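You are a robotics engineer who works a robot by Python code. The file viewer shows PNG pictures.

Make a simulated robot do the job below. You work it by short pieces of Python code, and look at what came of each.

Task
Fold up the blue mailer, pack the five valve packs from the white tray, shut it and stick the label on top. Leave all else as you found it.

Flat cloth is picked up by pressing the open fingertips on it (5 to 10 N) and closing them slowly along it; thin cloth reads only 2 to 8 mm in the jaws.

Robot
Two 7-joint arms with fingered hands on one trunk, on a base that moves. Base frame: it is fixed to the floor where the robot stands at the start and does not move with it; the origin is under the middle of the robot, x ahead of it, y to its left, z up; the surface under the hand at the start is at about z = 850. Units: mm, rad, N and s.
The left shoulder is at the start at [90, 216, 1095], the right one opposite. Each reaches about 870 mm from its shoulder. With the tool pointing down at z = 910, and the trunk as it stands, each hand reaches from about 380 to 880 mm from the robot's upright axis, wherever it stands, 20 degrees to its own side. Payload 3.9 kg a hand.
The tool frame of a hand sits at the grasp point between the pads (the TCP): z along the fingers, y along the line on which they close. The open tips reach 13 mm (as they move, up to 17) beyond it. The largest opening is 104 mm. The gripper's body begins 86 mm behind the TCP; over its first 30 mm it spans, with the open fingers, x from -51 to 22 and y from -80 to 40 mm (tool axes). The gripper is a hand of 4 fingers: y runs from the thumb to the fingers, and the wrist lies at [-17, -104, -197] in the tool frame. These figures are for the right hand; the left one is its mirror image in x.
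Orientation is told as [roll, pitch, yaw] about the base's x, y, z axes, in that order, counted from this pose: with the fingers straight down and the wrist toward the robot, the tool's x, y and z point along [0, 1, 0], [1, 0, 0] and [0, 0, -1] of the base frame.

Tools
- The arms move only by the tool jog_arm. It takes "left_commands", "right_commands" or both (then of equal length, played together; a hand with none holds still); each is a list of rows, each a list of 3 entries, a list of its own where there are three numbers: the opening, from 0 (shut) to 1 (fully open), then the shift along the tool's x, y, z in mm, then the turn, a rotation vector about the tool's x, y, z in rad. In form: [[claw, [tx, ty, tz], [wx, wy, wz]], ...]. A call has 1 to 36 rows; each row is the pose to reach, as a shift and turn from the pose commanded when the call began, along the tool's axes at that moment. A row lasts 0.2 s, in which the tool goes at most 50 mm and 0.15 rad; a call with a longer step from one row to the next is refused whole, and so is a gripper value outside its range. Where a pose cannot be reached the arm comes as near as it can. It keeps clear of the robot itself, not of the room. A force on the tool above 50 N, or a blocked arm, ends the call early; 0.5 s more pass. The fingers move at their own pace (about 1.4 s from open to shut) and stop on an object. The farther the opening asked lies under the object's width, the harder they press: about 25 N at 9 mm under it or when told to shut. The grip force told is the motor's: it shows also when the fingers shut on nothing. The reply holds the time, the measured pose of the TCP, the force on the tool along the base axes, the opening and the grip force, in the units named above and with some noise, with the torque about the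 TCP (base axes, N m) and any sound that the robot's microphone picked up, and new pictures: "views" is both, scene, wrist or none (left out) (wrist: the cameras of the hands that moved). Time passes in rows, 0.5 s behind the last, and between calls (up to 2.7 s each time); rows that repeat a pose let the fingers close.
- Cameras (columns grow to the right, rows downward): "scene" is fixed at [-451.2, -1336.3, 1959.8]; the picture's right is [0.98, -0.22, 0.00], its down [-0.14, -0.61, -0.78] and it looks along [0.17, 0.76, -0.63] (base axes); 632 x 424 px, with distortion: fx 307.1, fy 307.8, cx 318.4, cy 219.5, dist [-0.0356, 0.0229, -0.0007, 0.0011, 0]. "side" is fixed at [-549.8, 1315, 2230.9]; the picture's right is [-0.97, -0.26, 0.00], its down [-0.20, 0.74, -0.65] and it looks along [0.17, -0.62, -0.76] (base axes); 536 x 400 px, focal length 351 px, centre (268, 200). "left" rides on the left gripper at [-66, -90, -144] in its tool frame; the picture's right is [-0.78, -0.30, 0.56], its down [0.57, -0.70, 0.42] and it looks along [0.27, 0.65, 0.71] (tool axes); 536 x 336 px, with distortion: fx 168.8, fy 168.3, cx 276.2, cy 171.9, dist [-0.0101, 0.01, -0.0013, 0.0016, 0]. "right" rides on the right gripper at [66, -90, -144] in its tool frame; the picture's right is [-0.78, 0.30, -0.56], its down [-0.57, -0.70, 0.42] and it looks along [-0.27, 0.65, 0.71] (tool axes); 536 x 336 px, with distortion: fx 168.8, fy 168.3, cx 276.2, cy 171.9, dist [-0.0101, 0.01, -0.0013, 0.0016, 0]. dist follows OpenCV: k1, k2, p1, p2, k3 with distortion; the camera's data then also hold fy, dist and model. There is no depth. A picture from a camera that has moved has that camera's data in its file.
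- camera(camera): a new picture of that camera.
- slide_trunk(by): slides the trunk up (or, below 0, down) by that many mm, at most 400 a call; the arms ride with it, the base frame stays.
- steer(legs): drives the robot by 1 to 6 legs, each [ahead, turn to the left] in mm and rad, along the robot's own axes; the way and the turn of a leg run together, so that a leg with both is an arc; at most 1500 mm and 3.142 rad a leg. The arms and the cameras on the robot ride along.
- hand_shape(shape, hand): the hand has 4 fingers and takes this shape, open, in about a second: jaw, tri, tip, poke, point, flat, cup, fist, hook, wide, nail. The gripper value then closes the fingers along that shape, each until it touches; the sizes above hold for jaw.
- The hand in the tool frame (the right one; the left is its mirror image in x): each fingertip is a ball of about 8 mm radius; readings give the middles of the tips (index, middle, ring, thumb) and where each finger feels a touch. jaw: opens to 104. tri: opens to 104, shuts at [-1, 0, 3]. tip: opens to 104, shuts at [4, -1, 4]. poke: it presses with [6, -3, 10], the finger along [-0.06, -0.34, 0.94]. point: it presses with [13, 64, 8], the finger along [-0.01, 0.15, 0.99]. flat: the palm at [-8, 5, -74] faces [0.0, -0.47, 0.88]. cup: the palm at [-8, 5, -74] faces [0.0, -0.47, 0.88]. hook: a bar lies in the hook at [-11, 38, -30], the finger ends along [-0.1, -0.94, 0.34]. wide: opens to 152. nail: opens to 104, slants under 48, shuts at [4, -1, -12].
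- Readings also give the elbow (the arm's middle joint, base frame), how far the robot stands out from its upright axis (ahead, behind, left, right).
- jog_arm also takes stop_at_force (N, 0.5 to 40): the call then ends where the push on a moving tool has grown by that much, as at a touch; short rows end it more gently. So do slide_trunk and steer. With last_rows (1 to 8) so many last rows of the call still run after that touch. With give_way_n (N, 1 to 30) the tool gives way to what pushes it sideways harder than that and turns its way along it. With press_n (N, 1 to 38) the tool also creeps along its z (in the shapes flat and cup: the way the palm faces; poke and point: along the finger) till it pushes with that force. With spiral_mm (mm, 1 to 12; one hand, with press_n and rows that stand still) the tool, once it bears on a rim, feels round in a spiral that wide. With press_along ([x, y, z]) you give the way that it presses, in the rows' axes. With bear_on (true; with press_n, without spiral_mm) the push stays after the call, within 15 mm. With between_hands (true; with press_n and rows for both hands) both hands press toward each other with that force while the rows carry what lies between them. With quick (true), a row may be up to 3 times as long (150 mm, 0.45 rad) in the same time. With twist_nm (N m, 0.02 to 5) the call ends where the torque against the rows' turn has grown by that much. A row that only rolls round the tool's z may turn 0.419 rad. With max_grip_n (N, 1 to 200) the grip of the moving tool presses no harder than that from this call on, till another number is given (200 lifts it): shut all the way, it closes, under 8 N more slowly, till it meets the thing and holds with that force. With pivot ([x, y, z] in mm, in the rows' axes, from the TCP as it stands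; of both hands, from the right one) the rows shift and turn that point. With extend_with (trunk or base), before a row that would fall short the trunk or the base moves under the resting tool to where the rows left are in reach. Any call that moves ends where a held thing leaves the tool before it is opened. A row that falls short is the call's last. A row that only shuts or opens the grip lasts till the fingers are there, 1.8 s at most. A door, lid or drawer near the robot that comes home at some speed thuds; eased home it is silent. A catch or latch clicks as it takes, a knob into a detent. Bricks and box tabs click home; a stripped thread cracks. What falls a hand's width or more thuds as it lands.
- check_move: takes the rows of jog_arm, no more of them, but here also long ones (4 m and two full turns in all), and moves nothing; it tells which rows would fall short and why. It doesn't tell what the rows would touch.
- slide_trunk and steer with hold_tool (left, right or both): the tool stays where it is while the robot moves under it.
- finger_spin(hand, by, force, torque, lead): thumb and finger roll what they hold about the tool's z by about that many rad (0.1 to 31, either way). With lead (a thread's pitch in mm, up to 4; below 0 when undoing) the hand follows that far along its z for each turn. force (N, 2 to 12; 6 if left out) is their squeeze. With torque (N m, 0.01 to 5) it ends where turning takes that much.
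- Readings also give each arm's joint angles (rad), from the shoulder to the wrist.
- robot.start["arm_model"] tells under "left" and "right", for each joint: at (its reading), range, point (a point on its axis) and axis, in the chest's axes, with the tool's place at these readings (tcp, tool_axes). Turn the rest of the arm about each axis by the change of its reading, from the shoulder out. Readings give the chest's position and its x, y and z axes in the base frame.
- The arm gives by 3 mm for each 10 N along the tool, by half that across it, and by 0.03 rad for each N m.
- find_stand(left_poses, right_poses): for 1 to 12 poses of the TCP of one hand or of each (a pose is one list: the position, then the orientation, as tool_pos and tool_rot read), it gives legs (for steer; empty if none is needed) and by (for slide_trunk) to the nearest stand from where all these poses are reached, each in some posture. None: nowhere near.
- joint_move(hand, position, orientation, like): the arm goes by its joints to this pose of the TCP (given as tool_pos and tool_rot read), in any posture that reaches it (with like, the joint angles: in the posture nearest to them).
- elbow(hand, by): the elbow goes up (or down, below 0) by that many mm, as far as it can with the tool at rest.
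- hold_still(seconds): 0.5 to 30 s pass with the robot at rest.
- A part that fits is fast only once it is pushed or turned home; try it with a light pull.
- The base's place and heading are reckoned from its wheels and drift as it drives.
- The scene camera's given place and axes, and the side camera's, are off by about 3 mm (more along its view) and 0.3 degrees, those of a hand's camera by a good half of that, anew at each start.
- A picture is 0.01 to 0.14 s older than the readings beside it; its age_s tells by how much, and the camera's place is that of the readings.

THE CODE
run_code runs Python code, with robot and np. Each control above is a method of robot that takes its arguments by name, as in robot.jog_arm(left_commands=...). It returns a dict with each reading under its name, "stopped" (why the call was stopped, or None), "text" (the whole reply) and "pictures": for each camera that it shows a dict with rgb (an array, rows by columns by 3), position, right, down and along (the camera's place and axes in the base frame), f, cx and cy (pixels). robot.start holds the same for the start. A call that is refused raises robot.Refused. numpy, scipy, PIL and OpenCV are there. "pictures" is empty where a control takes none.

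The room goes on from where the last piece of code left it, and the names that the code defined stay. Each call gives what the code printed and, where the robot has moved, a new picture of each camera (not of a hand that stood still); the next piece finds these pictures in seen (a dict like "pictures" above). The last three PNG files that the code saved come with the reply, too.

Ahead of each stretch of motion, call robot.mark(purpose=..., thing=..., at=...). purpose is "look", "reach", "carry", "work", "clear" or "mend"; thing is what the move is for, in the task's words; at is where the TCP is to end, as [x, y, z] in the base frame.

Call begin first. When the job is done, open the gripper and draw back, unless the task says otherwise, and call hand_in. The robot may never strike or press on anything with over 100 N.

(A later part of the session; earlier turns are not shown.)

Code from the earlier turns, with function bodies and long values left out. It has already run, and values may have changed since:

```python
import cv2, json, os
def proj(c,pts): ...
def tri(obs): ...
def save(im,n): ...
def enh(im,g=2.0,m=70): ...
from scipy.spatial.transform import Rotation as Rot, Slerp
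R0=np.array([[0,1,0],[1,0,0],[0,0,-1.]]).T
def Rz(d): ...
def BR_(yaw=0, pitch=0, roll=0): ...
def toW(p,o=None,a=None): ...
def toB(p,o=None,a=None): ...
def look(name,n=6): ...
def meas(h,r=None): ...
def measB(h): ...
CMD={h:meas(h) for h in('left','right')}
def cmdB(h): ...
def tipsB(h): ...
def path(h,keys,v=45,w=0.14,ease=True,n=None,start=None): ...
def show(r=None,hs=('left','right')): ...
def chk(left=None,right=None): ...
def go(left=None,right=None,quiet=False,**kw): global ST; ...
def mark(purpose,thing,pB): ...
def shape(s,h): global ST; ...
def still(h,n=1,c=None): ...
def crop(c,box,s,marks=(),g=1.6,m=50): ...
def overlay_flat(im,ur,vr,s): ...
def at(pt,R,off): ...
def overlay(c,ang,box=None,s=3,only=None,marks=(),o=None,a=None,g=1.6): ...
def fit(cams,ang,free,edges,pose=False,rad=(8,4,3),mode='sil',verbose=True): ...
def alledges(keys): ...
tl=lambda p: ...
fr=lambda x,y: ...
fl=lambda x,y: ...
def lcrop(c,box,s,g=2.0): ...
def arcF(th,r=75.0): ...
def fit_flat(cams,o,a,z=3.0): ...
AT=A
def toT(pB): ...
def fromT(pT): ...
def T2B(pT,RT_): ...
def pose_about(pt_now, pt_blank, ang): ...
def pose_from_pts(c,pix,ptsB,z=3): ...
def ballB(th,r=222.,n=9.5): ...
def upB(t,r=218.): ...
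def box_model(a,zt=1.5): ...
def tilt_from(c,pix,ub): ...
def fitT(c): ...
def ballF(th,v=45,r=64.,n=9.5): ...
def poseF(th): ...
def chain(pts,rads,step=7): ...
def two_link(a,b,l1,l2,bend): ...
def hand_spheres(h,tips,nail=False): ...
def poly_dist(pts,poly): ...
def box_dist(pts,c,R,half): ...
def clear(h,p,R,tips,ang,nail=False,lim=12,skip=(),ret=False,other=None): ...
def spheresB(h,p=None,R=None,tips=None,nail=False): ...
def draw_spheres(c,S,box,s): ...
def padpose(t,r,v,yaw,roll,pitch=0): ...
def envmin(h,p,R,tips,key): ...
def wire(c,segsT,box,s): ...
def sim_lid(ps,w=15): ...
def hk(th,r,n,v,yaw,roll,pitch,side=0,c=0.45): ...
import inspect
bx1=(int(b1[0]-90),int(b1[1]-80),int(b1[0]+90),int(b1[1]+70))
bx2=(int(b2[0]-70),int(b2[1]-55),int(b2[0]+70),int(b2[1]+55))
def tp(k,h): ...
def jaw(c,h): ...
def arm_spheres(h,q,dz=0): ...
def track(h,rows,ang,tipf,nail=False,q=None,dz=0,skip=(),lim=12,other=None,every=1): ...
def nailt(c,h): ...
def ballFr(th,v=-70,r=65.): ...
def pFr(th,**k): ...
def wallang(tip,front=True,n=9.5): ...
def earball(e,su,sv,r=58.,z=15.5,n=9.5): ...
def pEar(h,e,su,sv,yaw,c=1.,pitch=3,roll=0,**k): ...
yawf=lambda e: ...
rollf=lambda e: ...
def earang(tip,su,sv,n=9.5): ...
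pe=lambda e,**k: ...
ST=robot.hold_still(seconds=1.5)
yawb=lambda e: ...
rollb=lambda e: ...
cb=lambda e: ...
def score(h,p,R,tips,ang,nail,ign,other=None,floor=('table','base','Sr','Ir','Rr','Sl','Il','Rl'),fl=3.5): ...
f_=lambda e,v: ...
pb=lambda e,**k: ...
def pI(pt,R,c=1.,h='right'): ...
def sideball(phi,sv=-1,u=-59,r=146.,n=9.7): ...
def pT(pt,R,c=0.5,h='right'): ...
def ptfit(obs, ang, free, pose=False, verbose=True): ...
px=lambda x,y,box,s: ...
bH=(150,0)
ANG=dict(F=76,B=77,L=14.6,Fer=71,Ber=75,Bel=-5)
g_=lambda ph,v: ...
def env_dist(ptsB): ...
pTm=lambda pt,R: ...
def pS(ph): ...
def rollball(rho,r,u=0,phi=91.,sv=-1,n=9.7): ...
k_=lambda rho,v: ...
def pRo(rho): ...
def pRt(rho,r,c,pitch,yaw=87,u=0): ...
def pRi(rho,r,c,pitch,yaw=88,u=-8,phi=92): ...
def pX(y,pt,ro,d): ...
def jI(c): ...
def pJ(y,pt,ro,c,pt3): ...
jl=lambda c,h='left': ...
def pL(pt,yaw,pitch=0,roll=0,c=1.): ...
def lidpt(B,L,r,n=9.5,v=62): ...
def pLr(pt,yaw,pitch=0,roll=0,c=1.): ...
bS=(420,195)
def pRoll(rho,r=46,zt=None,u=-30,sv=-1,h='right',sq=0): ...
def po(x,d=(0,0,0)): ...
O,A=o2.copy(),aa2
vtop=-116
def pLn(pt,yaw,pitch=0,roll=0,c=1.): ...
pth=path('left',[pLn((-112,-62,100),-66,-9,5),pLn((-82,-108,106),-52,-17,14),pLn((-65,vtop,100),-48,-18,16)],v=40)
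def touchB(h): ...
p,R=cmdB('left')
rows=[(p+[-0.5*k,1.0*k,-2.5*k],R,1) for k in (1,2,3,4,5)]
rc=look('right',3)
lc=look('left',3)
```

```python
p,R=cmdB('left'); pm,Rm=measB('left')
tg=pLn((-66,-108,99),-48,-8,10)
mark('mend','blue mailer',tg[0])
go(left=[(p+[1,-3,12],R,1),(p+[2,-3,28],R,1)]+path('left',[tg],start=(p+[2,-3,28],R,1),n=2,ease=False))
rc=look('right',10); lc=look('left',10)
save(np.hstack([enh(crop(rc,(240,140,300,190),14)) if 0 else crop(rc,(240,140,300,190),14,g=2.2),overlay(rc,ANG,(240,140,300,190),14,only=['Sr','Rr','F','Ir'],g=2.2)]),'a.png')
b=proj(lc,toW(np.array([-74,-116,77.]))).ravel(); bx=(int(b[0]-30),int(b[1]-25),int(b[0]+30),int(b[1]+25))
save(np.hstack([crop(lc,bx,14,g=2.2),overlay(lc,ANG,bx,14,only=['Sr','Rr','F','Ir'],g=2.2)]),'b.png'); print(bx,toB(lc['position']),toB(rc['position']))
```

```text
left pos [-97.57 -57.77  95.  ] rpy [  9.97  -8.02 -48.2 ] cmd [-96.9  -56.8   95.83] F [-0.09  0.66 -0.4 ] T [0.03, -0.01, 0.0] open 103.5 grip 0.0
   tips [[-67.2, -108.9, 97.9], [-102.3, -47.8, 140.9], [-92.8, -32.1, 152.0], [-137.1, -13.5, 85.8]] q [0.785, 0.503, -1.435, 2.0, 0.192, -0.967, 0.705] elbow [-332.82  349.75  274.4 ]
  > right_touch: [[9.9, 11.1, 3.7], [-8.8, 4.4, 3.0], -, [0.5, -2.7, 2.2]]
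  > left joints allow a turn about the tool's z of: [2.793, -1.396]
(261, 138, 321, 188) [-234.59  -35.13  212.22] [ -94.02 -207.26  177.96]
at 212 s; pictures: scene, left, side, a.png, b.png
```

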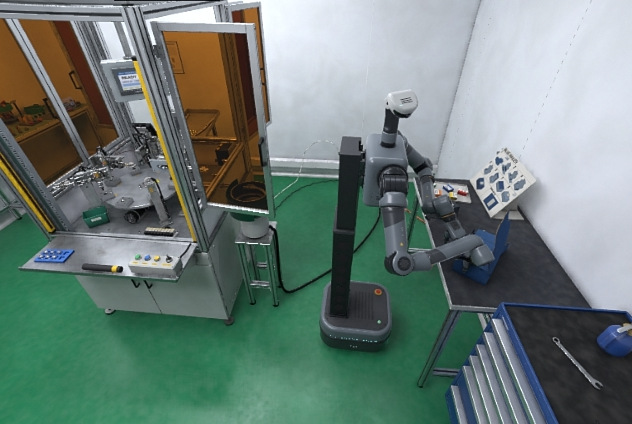

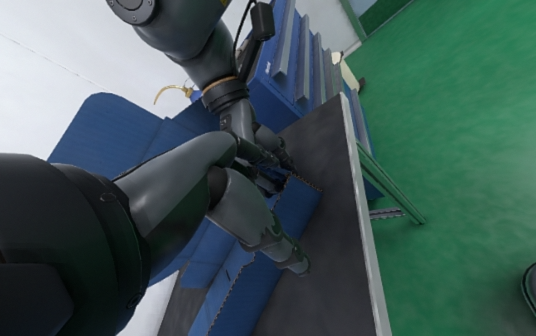

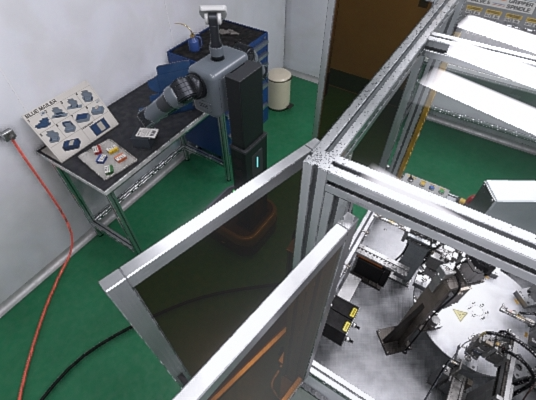

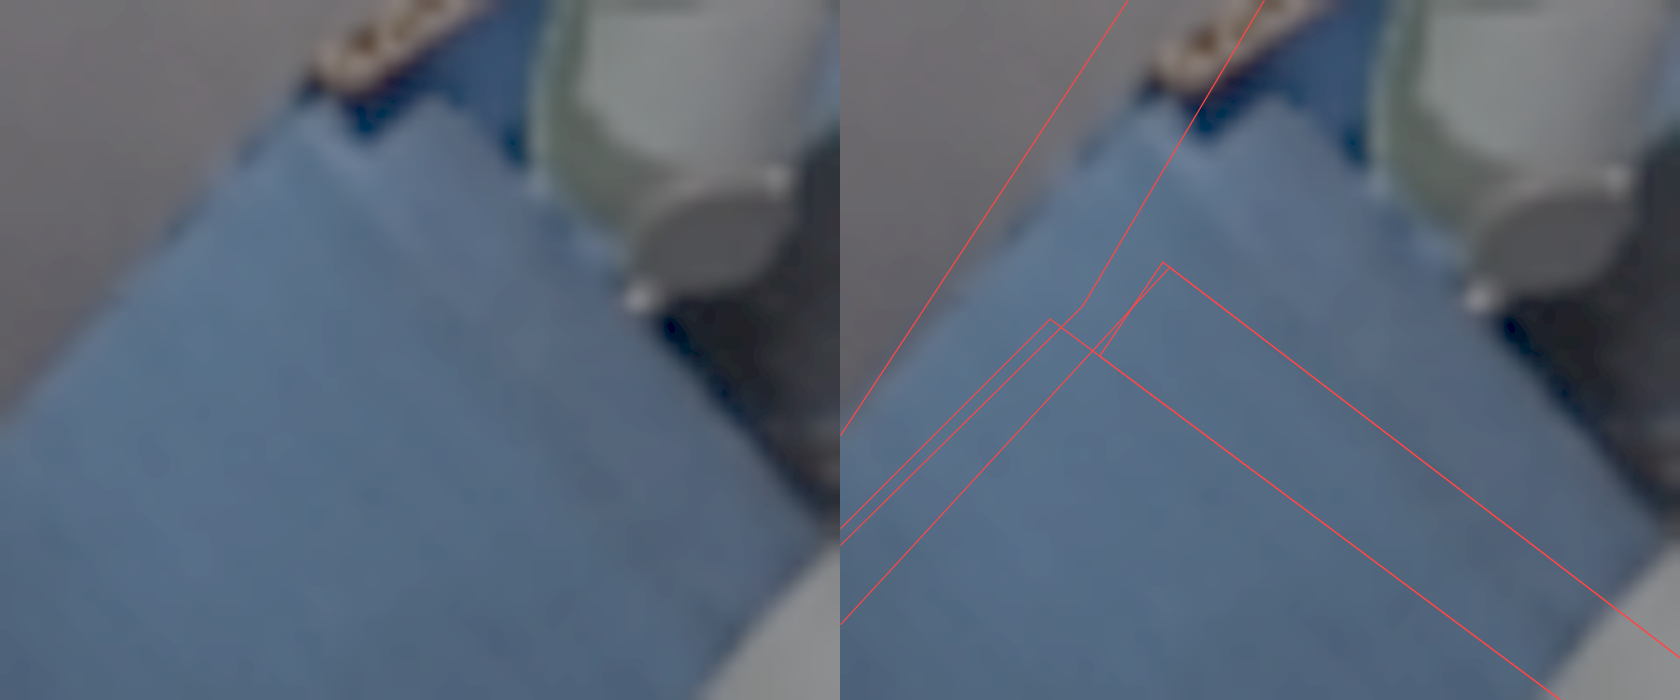

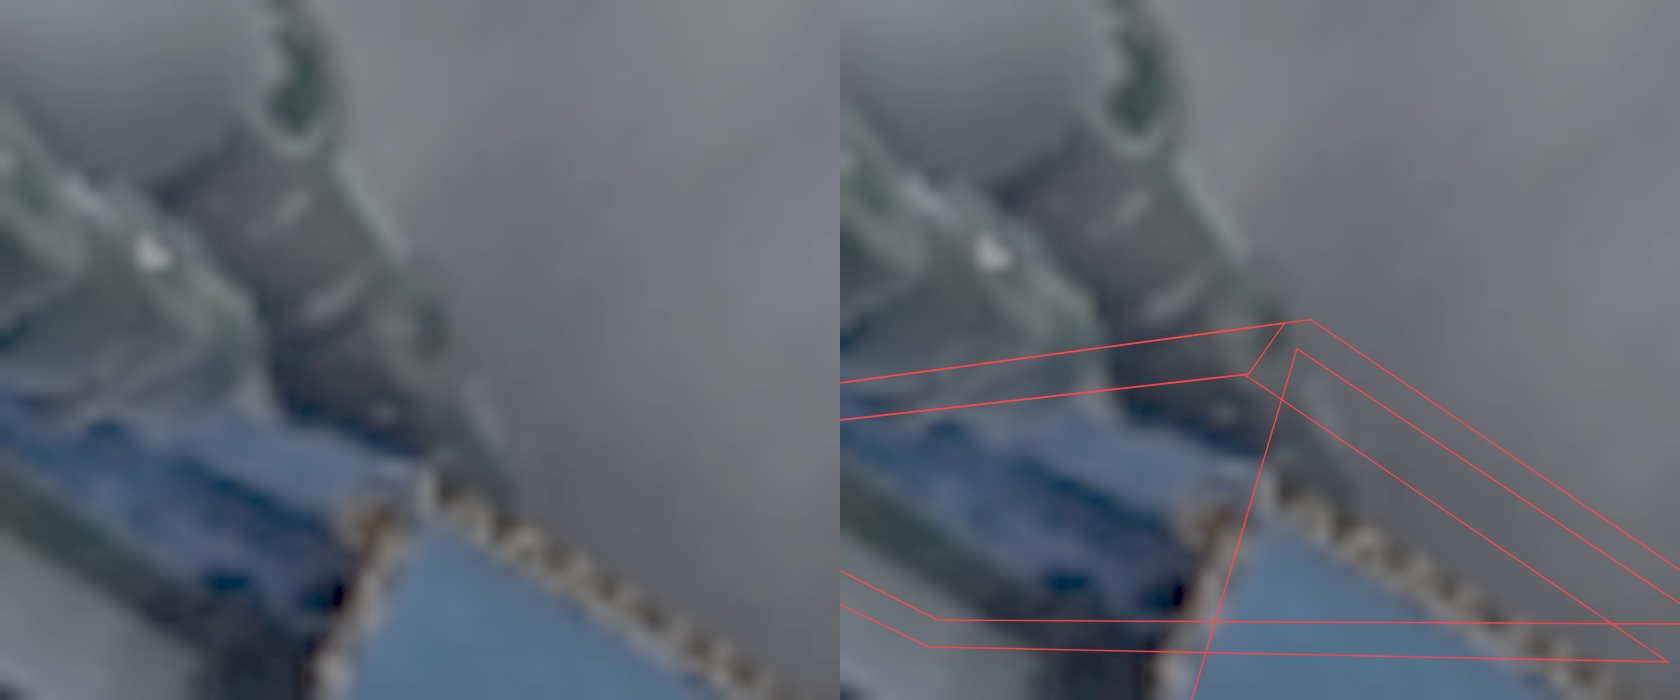

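```python
sc=look('scene',8); sd=look('side',8); show()
def about(dv,pt=(-31,-116)):
    a=A+np.radians(dv); pw=toW(np.array([*pt,0]))[:2]; return pw-Rz(np.degrees(a))[:2,:2]@np.array(pt,float),a
o1,a1_=about(-18)
save(np.hstack([crop(sc,(420,195,540,305),7),overlay(sc,ANG,(420,195,540,305),7,o=o1,a=a1_)]),'b.png')
save(np.hstack([overlay(lc,ANG,(150,0,536,336),2,o=o1,a=a1_),overlay(rc,ANG,(150,0,536,336),2,o=o1,a=a1_)]),'a.png')
```

```text
left pos [-97.57 -57.77  95.  ] rpy [  9.97  -8.02 -48.2 ] cmd [-96.9  -56.8   95.83] F [-0.09  0.66 -0.4 ] T [0.03, -0.01, 0.0] open 103.5 grip 0.0
   tips [[-67.2, -108.9, 97.9], [-102.3, -47.8, 140.9], [-92.8, -32.1, 152.0], [-137.1, -13.5, 85.8]] q [0.785, 0.503, -1.435, 2.0, 0.192, -0.967, 0.705] elbow [-332.82  349.75  274.4 ]
right pos [ -32.02 -117.25   32.5 ] rpy [-0.17 -0.29 90.97] cmd [ -32.07 -119.47   36.3 ] F [-0.09  2.25  7.9 ] T [0.04, 0.04, -0.21] open 8.2 grip 15.8
   tips [[-40.5, -101.9, 28.6], [-21.2, -106.0, 29.7], [-1.8, -106.9, 33.6], [-32.6, -125.0, 29.9]] q [0.037, 0.775, -0.291, 1.948, 1.251, -1.25, -0.901] elbow [-316.03 -401.94  243.  ]
  > right_touch: [[9.9, 11.1, 3.7], [-8.8, 4.4, 3.0], -, [0.5, -2.7, 2.2]]
  > left joints allow a turn about the tool's z of: [2.793, -1.396]
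at 212 s; pictures: b.png, a.png
```

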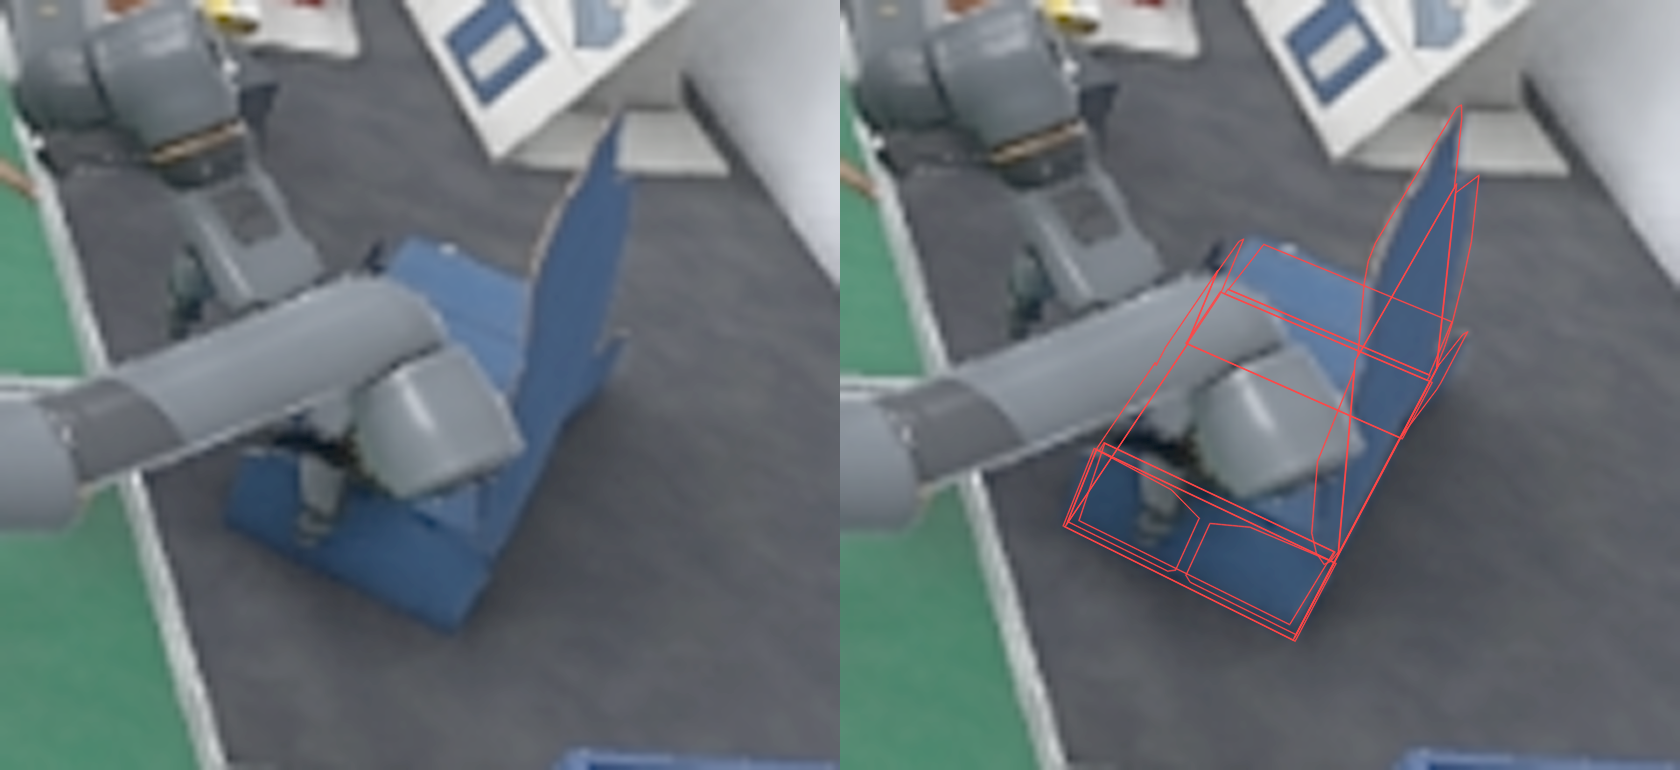

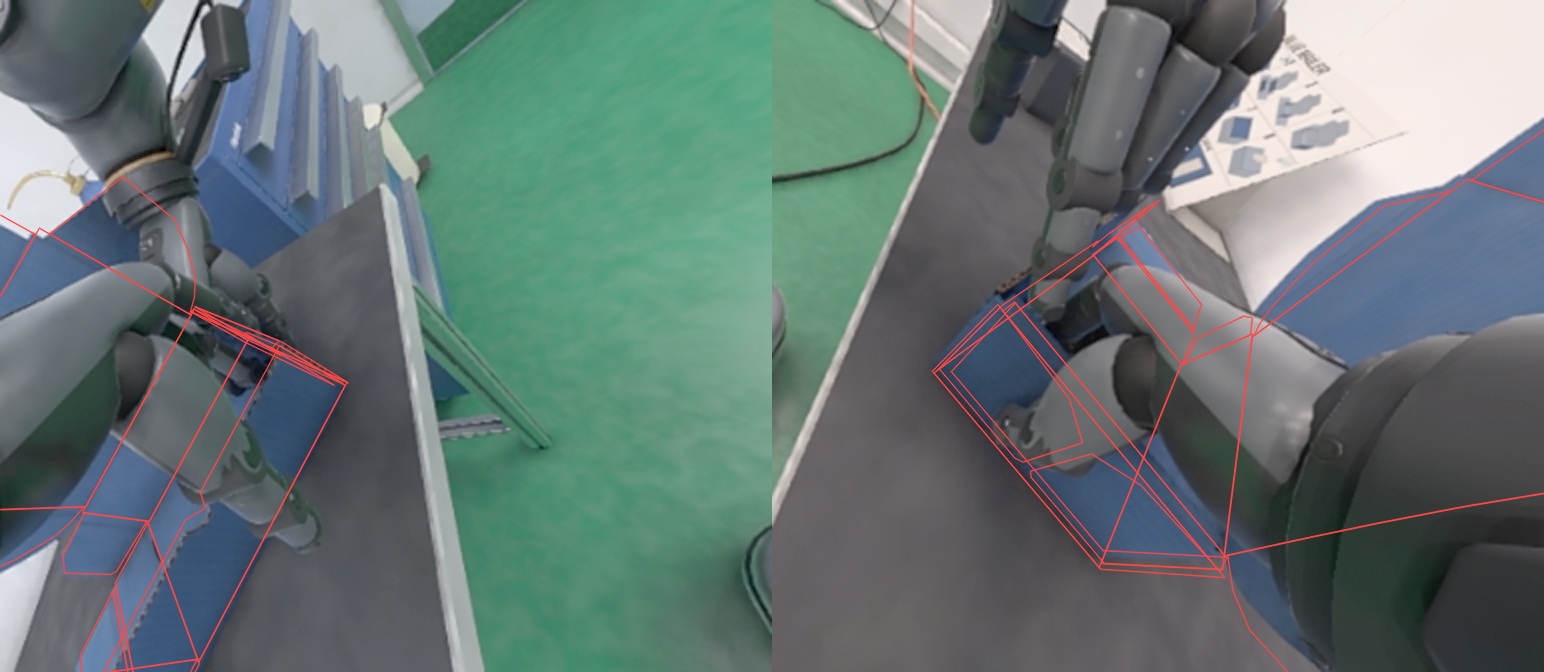

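```python
O,A=about(-17.3); O=O.copy()
bR=(240,140); bL=(261,138)
def T2(a,b): 
    r=tri([rc,lc],[px(*a,bR,14),px(*b,bL,14)]) if 'cams' in inspect.signature(tri).parameters or len(inspect.signature(tri).parameters)==2 else tri([(rc,px(*a,bR,14)),(lc,px(*b,bL,14))])
    return r
for nm,a,b in (('outer top',(300,115),(437,487)),('strip inner',(437,100),(345,512)),('front wall corner',(335,75),(395,545))):
    r=T2(a,b); print(nm,r,toB(r[0] if isinstance(r,tuple) else r))
print(tipsB('right').round(1),touchB('right'))
```

```text
outer top (array([ 391.19, -489.74,  927.41]), [array([-0.2,  0. ]), array([-0.2,  0. ])]) [ -81.63 -117.72   77.41]
strip inner (array([ 398.6 , -489.81,  931.73]), [array([-0.1,  0. ]), array([-0.1,  0. ])]) [ -77.01 -111.93   81.73]
front wall corner (array([ 395.51, -485.88,  927.74]), [array([ 1. , -0.2]), array([ 0.7, -0.1])]) [ -82.01 -111.94   77.74]
[[ -44.2 -105.3   28.6]
 [ -24.6 -103.5   29.7]
 [  -5.8  -98.7   33.6]
 [ -29.8 -125.1   29.9]] [[-44.5, -110.0, 28.8], [-24.6, -110.5, 29.5], None, [-31.2, -120.2, 30.3]]
at 212 s; pictures: none, as the robot has not moved
```

```python
O=toW(np.array([-3.6,1.3,0]))[:2].copy(); dA=np.degrees(AT-A)
ANG.update(Rr=65,Ir=115)
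pr,Rr=cmdB('right'); prm,Rrm=measB('right'); print(pr,prm,Rot.from_matrix(Rr@R0.T).as_euler('xyz',degrees=True))
Rn=BR_(90.5,0); pn=np.array([prm[0],-117.2,pr[2]-1.5])
rowsR=path('right',[(pn,Rn,0)],n=4,ease=False)
othR=np.vstack([spheresB('right',pn-[0,0,2],Rn),arm_spheres('right',np.array(ST['right_joint angles']))])
CMD['left']=meas('left')
tg=pLn((-67,-113,97),-6,-20,4)
rowsL=path('left',[tg],n=4,ease=False)
q=track('left',rowsL+[pLn((-64,-113,86),-6,-20,4)],ANG,nailt,nail=True,lim=16,other=othR)
chk(rowsL,rowsR)
```

```text
[ -27.39 -120.93   36.3 ] [ -28.  -118.8   32.5] [ -0.17  -0.34 108.73]
0 [-112.  -85.   91.] q [ 0.7  0.5 -1.4  2.   0.  -1.   0.8]   | index_tip/Ir:9 index_tip/Rr:9 index/other:11 index_tip/Sr:11 index_tip/other:11 index_tip/Fer:14 index_tip/F:16
1 [-115.  -88.   88.] q [ 0.6  0.5 -1.4  2.  -0.1 -1.   0.9]   | index_tip/Ir:8 index_tip/Rr:8 index_tip/Sr:11 index/other:12 index_tip/other:12 index_tip/Fer:14 index_tip/F:15
2 [-118.  -92.   84.] q [ 0.5  0.4 -1.4  2.  -0.3 -1.   1. ]   | index_tip/Ir:8 index_tip/Rr:8 index_tip/Sr:11 index/other:13 index_tip/other:13 index_tip/Fer:14 index_tip/F:14
3 [-122.  -95.   81.] q [ 0.5  0.4 -1.4  1.9 -0.4 -1.1  1.1]   | index_tip/Ir:7 index_tip/Rr:7 index_tip/Sr:11 index_tip/F:13 index_tip/Fer:14 index/other:15 index_tip/other:15
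4 [-119.  -95.   70.] q [ 0.4  0.4 -1.4  1.9 -0.4 -1.   1.1]   | index_tip/Ir:-4 index_tip/Rr:-4 index_tip/Sr:2 index_tip/Fer:3 index_tip/F:6 index/Ir:13 index/Rr:13
4 rows: every row is in reach
left fingertips at the last pose, as now bent (base frame): [[403.0, -493.0, 948.0], [380.0, -420.0, 974.0], [392.0, -404.0, 982.0], [354.0, -392.0, 910.0]]
right fingertips at the last pose, as now bent (base frame): [[431.0, -512.0, 874.0], [438.0, -530.0, 875.0], [450.0, -544.0, 879.0], [417.0, -531.0, 876.0]]
at 212 s; pictures: scene, side
```

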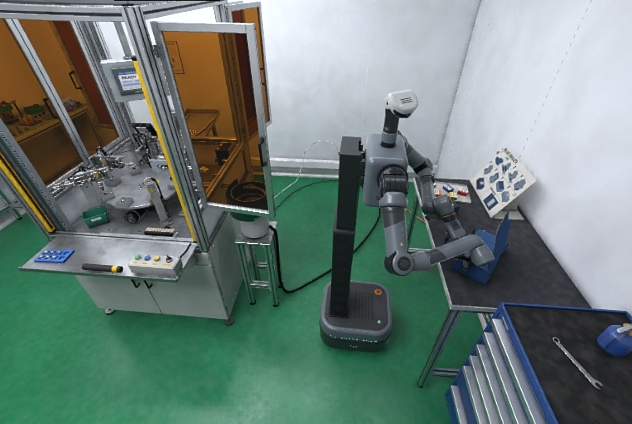

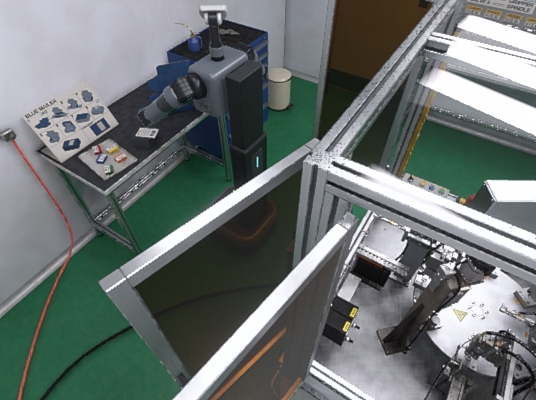

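```python
import inspect
print(bx1,bx2,bS,bH)
c1=look('scene');c2=look('side');cl=look('left',2);cr=look('right',2)
show()
```

```text
(381, 173, 561, 323) (113, 44, 253, 154) (420, 195) (150, 0)
left pos [-108.27  -81.5    95.  ] rpy [  9.97  -8.02 -30.9 ] cmd [-108.27  -81.5    95.  ] F [-0.29  0.61 -0.4 ] T [0.04, -0.0, 0.0] open 103.5 grip 0.0
   tips [[-64.1, -121.3, 97.9], [-115.8, -73.4, 140.9], [-111.3, -55.6, 152.0], [-159.1, -51.0, 85.8]] q [0.785, 0.503, -1.435, 2.0, 0.192, -0.967, 0.705] elbow [-454.07  237.63  274.4 ]
right pos [ -28.  -118.8   32.5] rpy [ -0.17  -0.29 108.27] cmd [ -27.39 -120.93   36.3 ] F [-0.76  2.12  7.9 ] T [0.02, 0.05, -0.21] open 8.2 grip 15.8
   tips [[-40.6, -106.6, 28.6], [-21.0, -104.8, 29.7], [-2.2, -100.0, 33.6], [-26.2, -126.4, 29.9]] q [0.037, 0.775, -0.291, 1.948, 1.251, -1.25, -0.901] elbow [-214.5  -475.06  243.  ]
  > right_touch: [[9.9, 11.1, 3.7], [-8.8, 4.4, 3.0], -, [0.5, -2.7, 2.2]]
  > left joints allow a turn about the tool's z of: [2.793, -1.396]
at 212 s; pictures: none, as the robot has not moved
```

```python
save(np.hstack([overlay(c1,ANG,bx1,4)[:600],cv2.resize(overlay(c2,ANG,bx2,5),(764,600))]),'a.png')
save(np.vstack([crop(cl,(0,0,536,336),2),crop(cr,(0,0,536,336),2)]),'b.png')
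save(np.vstack([crop(c1,(48,0,584,424),2),crop(c2,(0,0,536,400),2)]),'c.png')
```

```text
at 212 s; pictures: a.png, b.png, c.png
```

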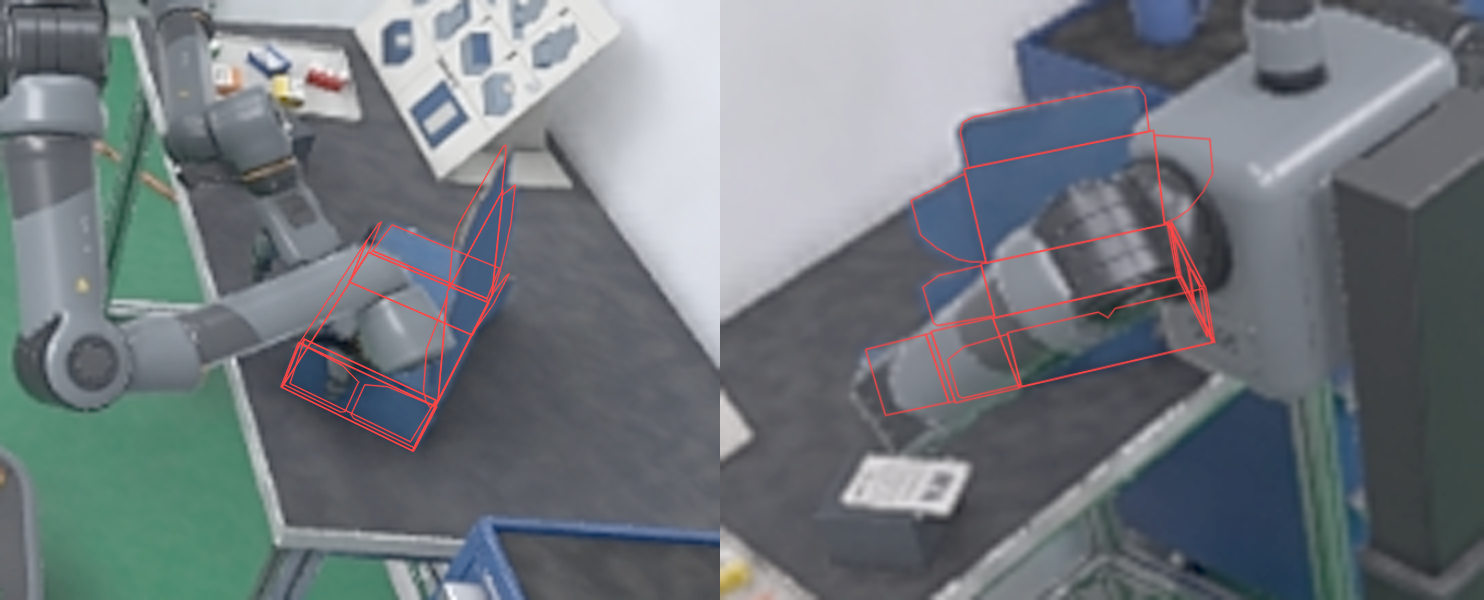

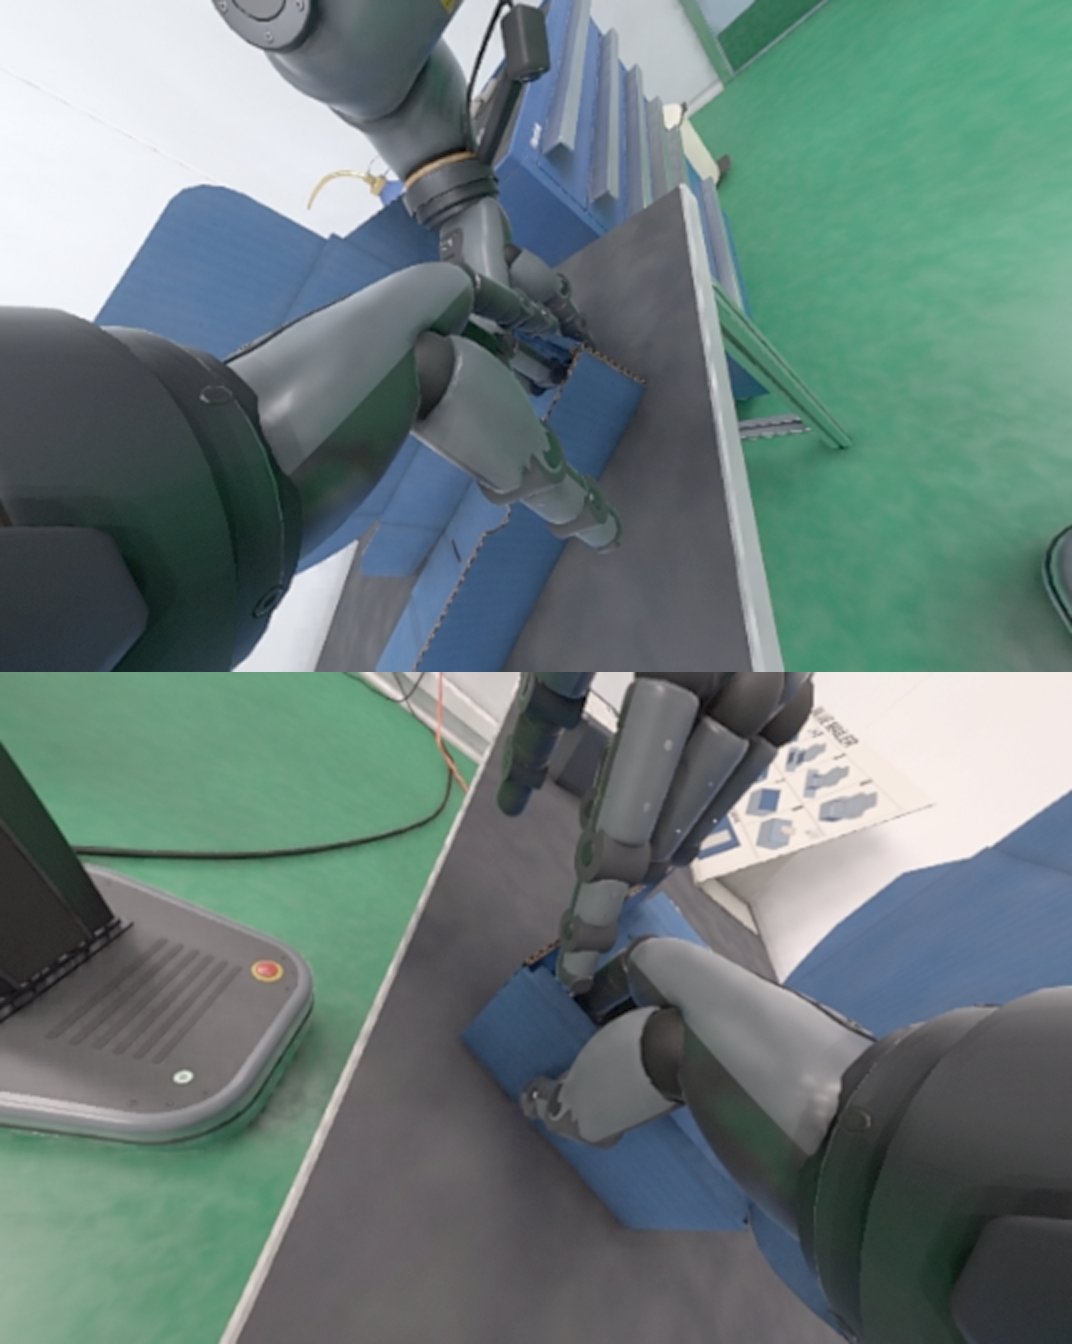

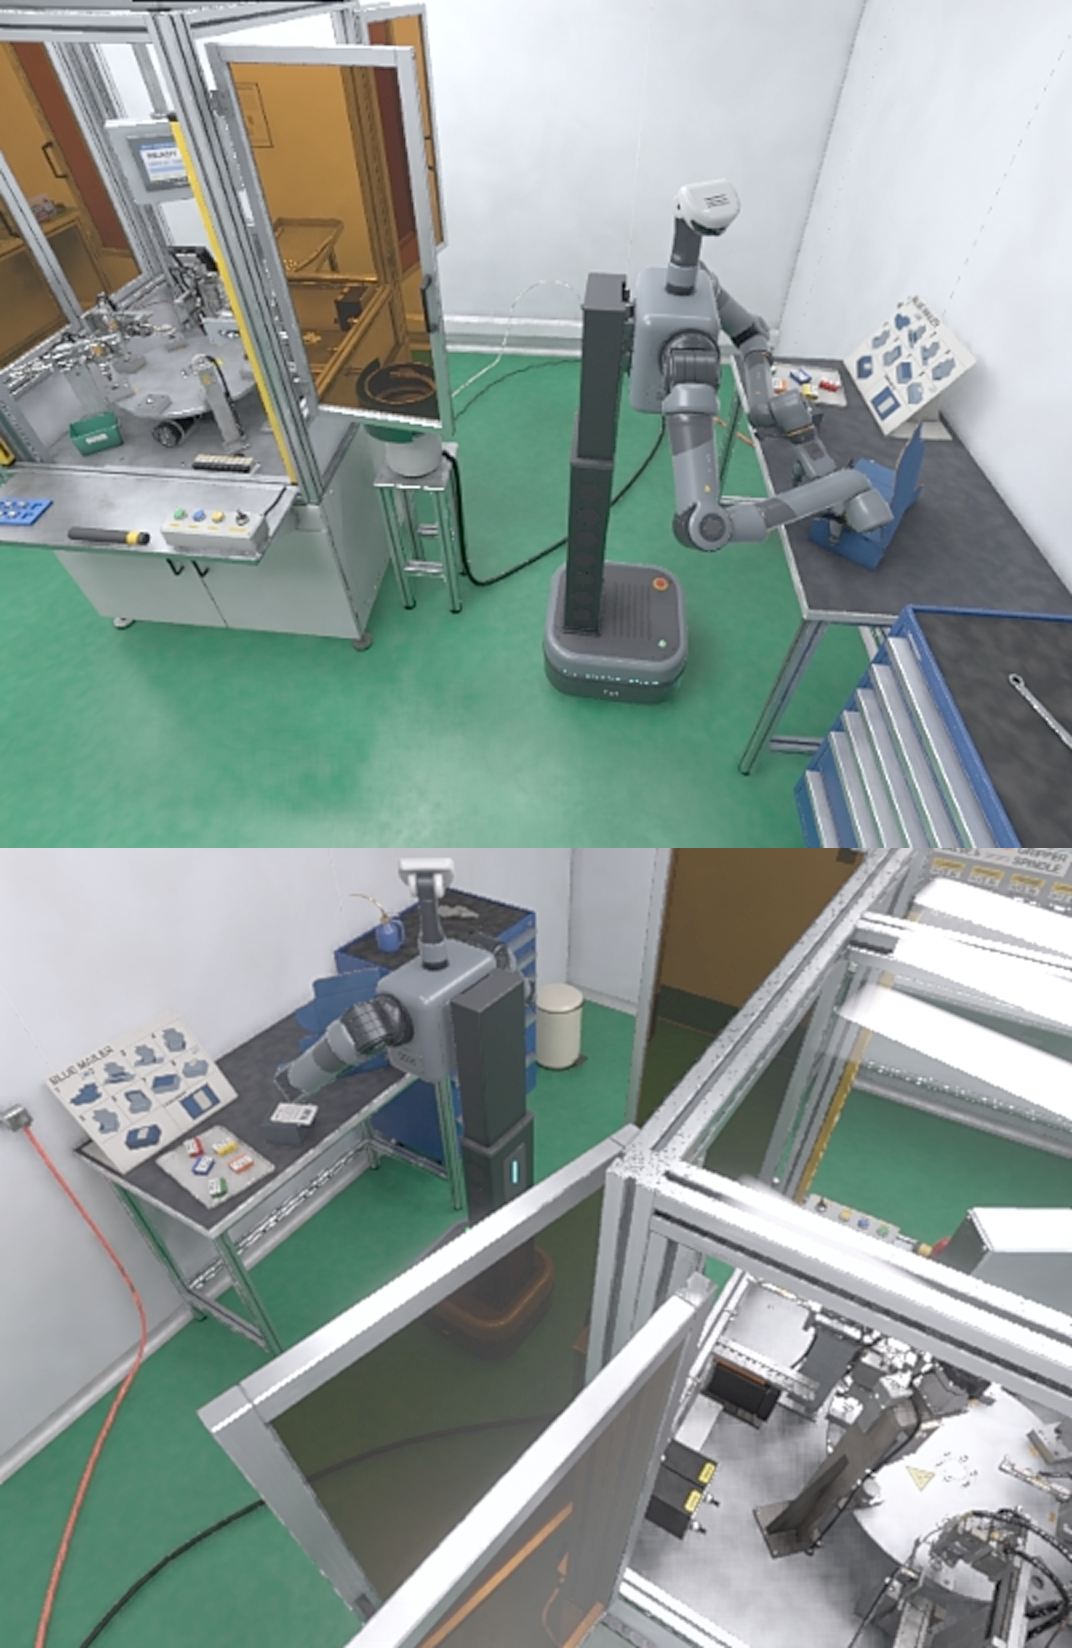

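```python
mark('reach','blue mailer, top of the right wall',rowsL[-1][0])
r=go(rowsL,rowsR)
c1=look('scene');cl=look('left',2);cr=look('right',2)
save(overlay(c1,ANG,bx1,5),'a.png')
save(np.vstack([overlay(cl,ANG,(180,100,400,260),5,only=('F','Sr','Rr','Ir')),overlay(cr,ANG,(190,90,410,250),5,only=('F','Sr','Rr','Ir'))]),'b.png')
```

```text
left pos [-121.13  -94.04   81.  ] rpy [  4.18 -19.71  -5.92] cmd [-121.84  -95.41   80.56] F [0.05 0.72 0.  ] T [-0.01, -0.03, -0.01] open 103.6 grip 0.1
   tips [[-66.5, -111.7, 96.8], [-139.7, -84.2, 123.3], [-144.6, -65.0, 131.4], [-177.1, -88.3, 60.0]] q [0.449, 0.384, -1.417, 1.927, -0.407, -1.075, 1.114] elbow [-513.69  184.48  205.8 ]
right pos [ -30.39 -117.31   33.4 ] rpy [ 0.    0.17 90.63] cmd [ -28.  -117.2   34.8] F [-2.63 -3.53  9.8 ] T [0.01, -0.02, 0.02] open 7.8 grip 16.1
   tips [[-38.2, -106.3, 29.6], [-19.4, -105.7, 30.7], [-0.8, -105.8, 33.8], [-29.2, -126.7, 31.7]] q [-0.063, 0.728, -0.283, 2.039, 1.014, -1.14, -0.576] elbow [-242.91 -481.02  231.3 ]
  > right_touch: [[8.2, 5.8, 2.6], [-11.2, 5.8, 4.2], [-30.1, 5.8, 0.3], [-0.8, -3.7, 1.9]]
  > left joints allow a turn about the tool's z of: [1.745, -1.047]
  > right joints allow a turn about the tool's z of: [1.047, -3.142]
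at 214 s; pictures: scene, right, left, side, a.png, b.png
```

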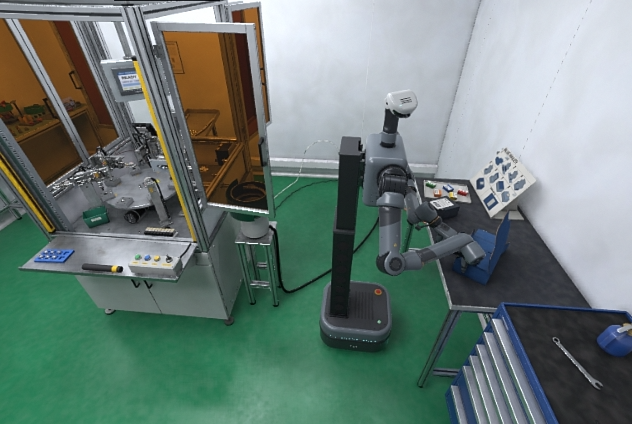

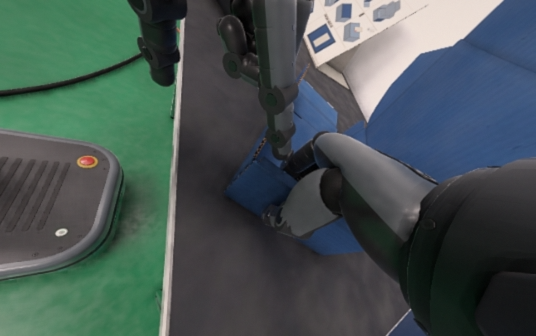

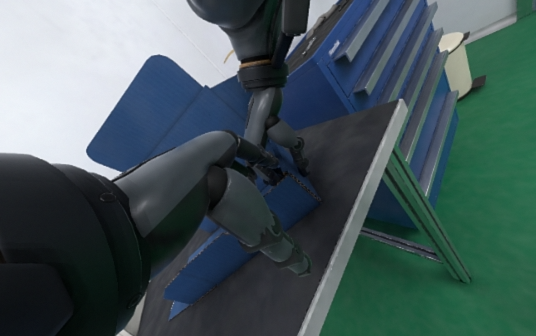

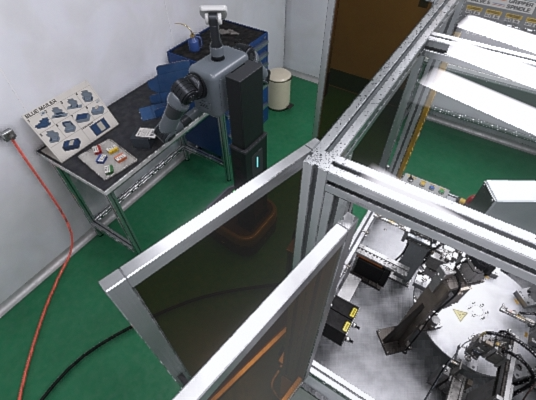

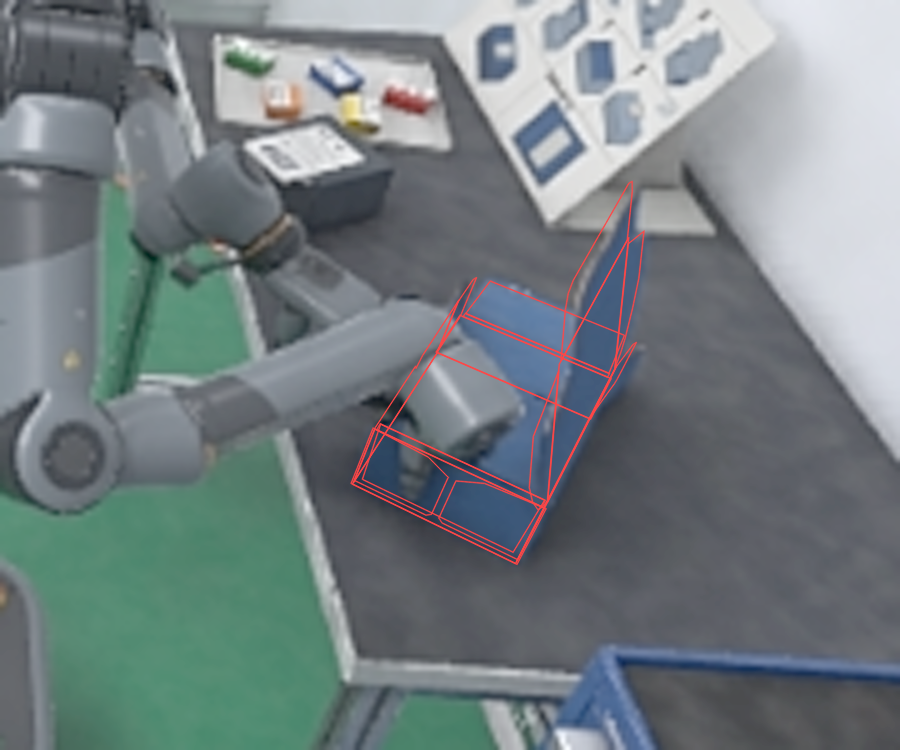

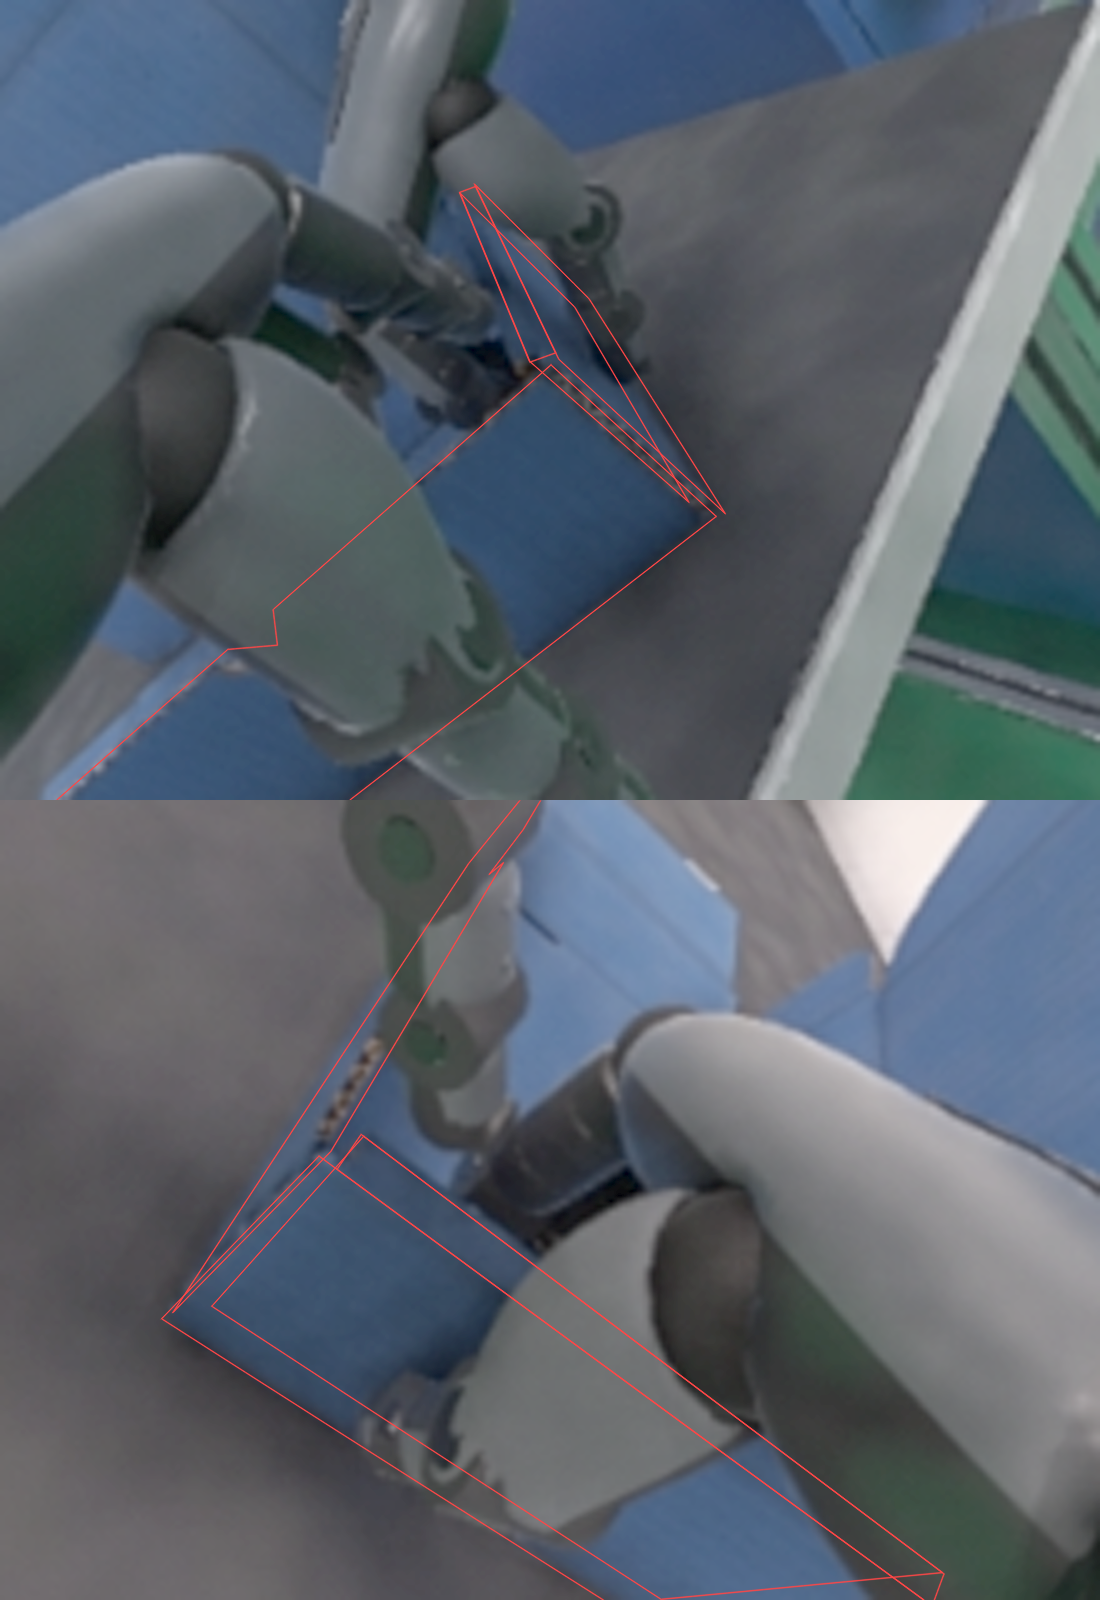

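```python
p,R=cmdB('left')
rows=[(p+np.array([0,-1.5,-5]),R,1.)]+[(p+np.array([0,-1.5,-z]),R,1.) for z in (9,13,17,21,25,29,33)]
mark('work','blue mailer, top of the right wall',p+[0,-1.5,-20])
r=go(left=rows,stop_at_force=20)
show(hs=('right',))
cl=look('left',2);cr=look('right',2)
save(np.vstack([overlay(cl,ANG,(180,100,400,260),5,only=()),overlay(cr,ANG,(190,90,410,250),5,only=('F',))]),'b.png')
```

```text
left pos [-122.27 -100.52   60.1 ] rpy [  3.67 -22.35  -6.2 ] cmd [-121.84  -96.91   47.56] F [-1.69 -0.71 17.  ] T [-0.29, -1.07, -0.09] open 103.9 grip 0.0
   tips [[-64.9, -119.6, 82.9], [-142.7, -90.0, 101.4], [-147.7, -70.6, 109.0], [-177.1, -94.6, 36.5]] q [0.417, 0.384, -1.44, 1.843, -0.52, -0.976, 1.201] elbow [-523.58  178.51  204.  ]
  > left_touch: [[-10.8, 62.1, 3.5], -, -, -]
  > right_touch: [[7.7, 6.1, 2.7], [-10.6, 6.2, 3.7], [-30.5, 6.4, -0.9], [-0.8, -2.9, 2.2]]
  > left joints allow a turn about the tool's z of: [2.094, -1.047]
right pos [ -30.36 -117.59   33.  ] rpy [-0.23  0.11 90.51] cmd [ -28.  -117.2   34.8] F [-0.77 -1.3   8.5 ] T [-0.0, -0.05, 0.08] open 9.5 grip 16.6
   tips [[-38.1, -106.6, 29.1], [-18.9, -104.9, 29.0], [-0.7, -105.0, 34.5], [-29.2, -127.0, 31.3]] q [-0.066, 0.726, -0.286, 2.035, 1.005, -1.129, -0.579] elbow [-246.04 -484.54  232.4 ]
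  > left_touch: [[-10.8, 62.1, 3.5], -, -, -]
  > right_touch: [[7.7, 6.1, 2.7], [-10.6, 6.2, 3.7], [-30.5, 6.4, -0.9], [-0.8, -2.9, 2.2]]
  > left joints allow a turn about the tool's z of: [2.094, -1.047]
at 216 s; pictures: scene, left, side, b.png
```

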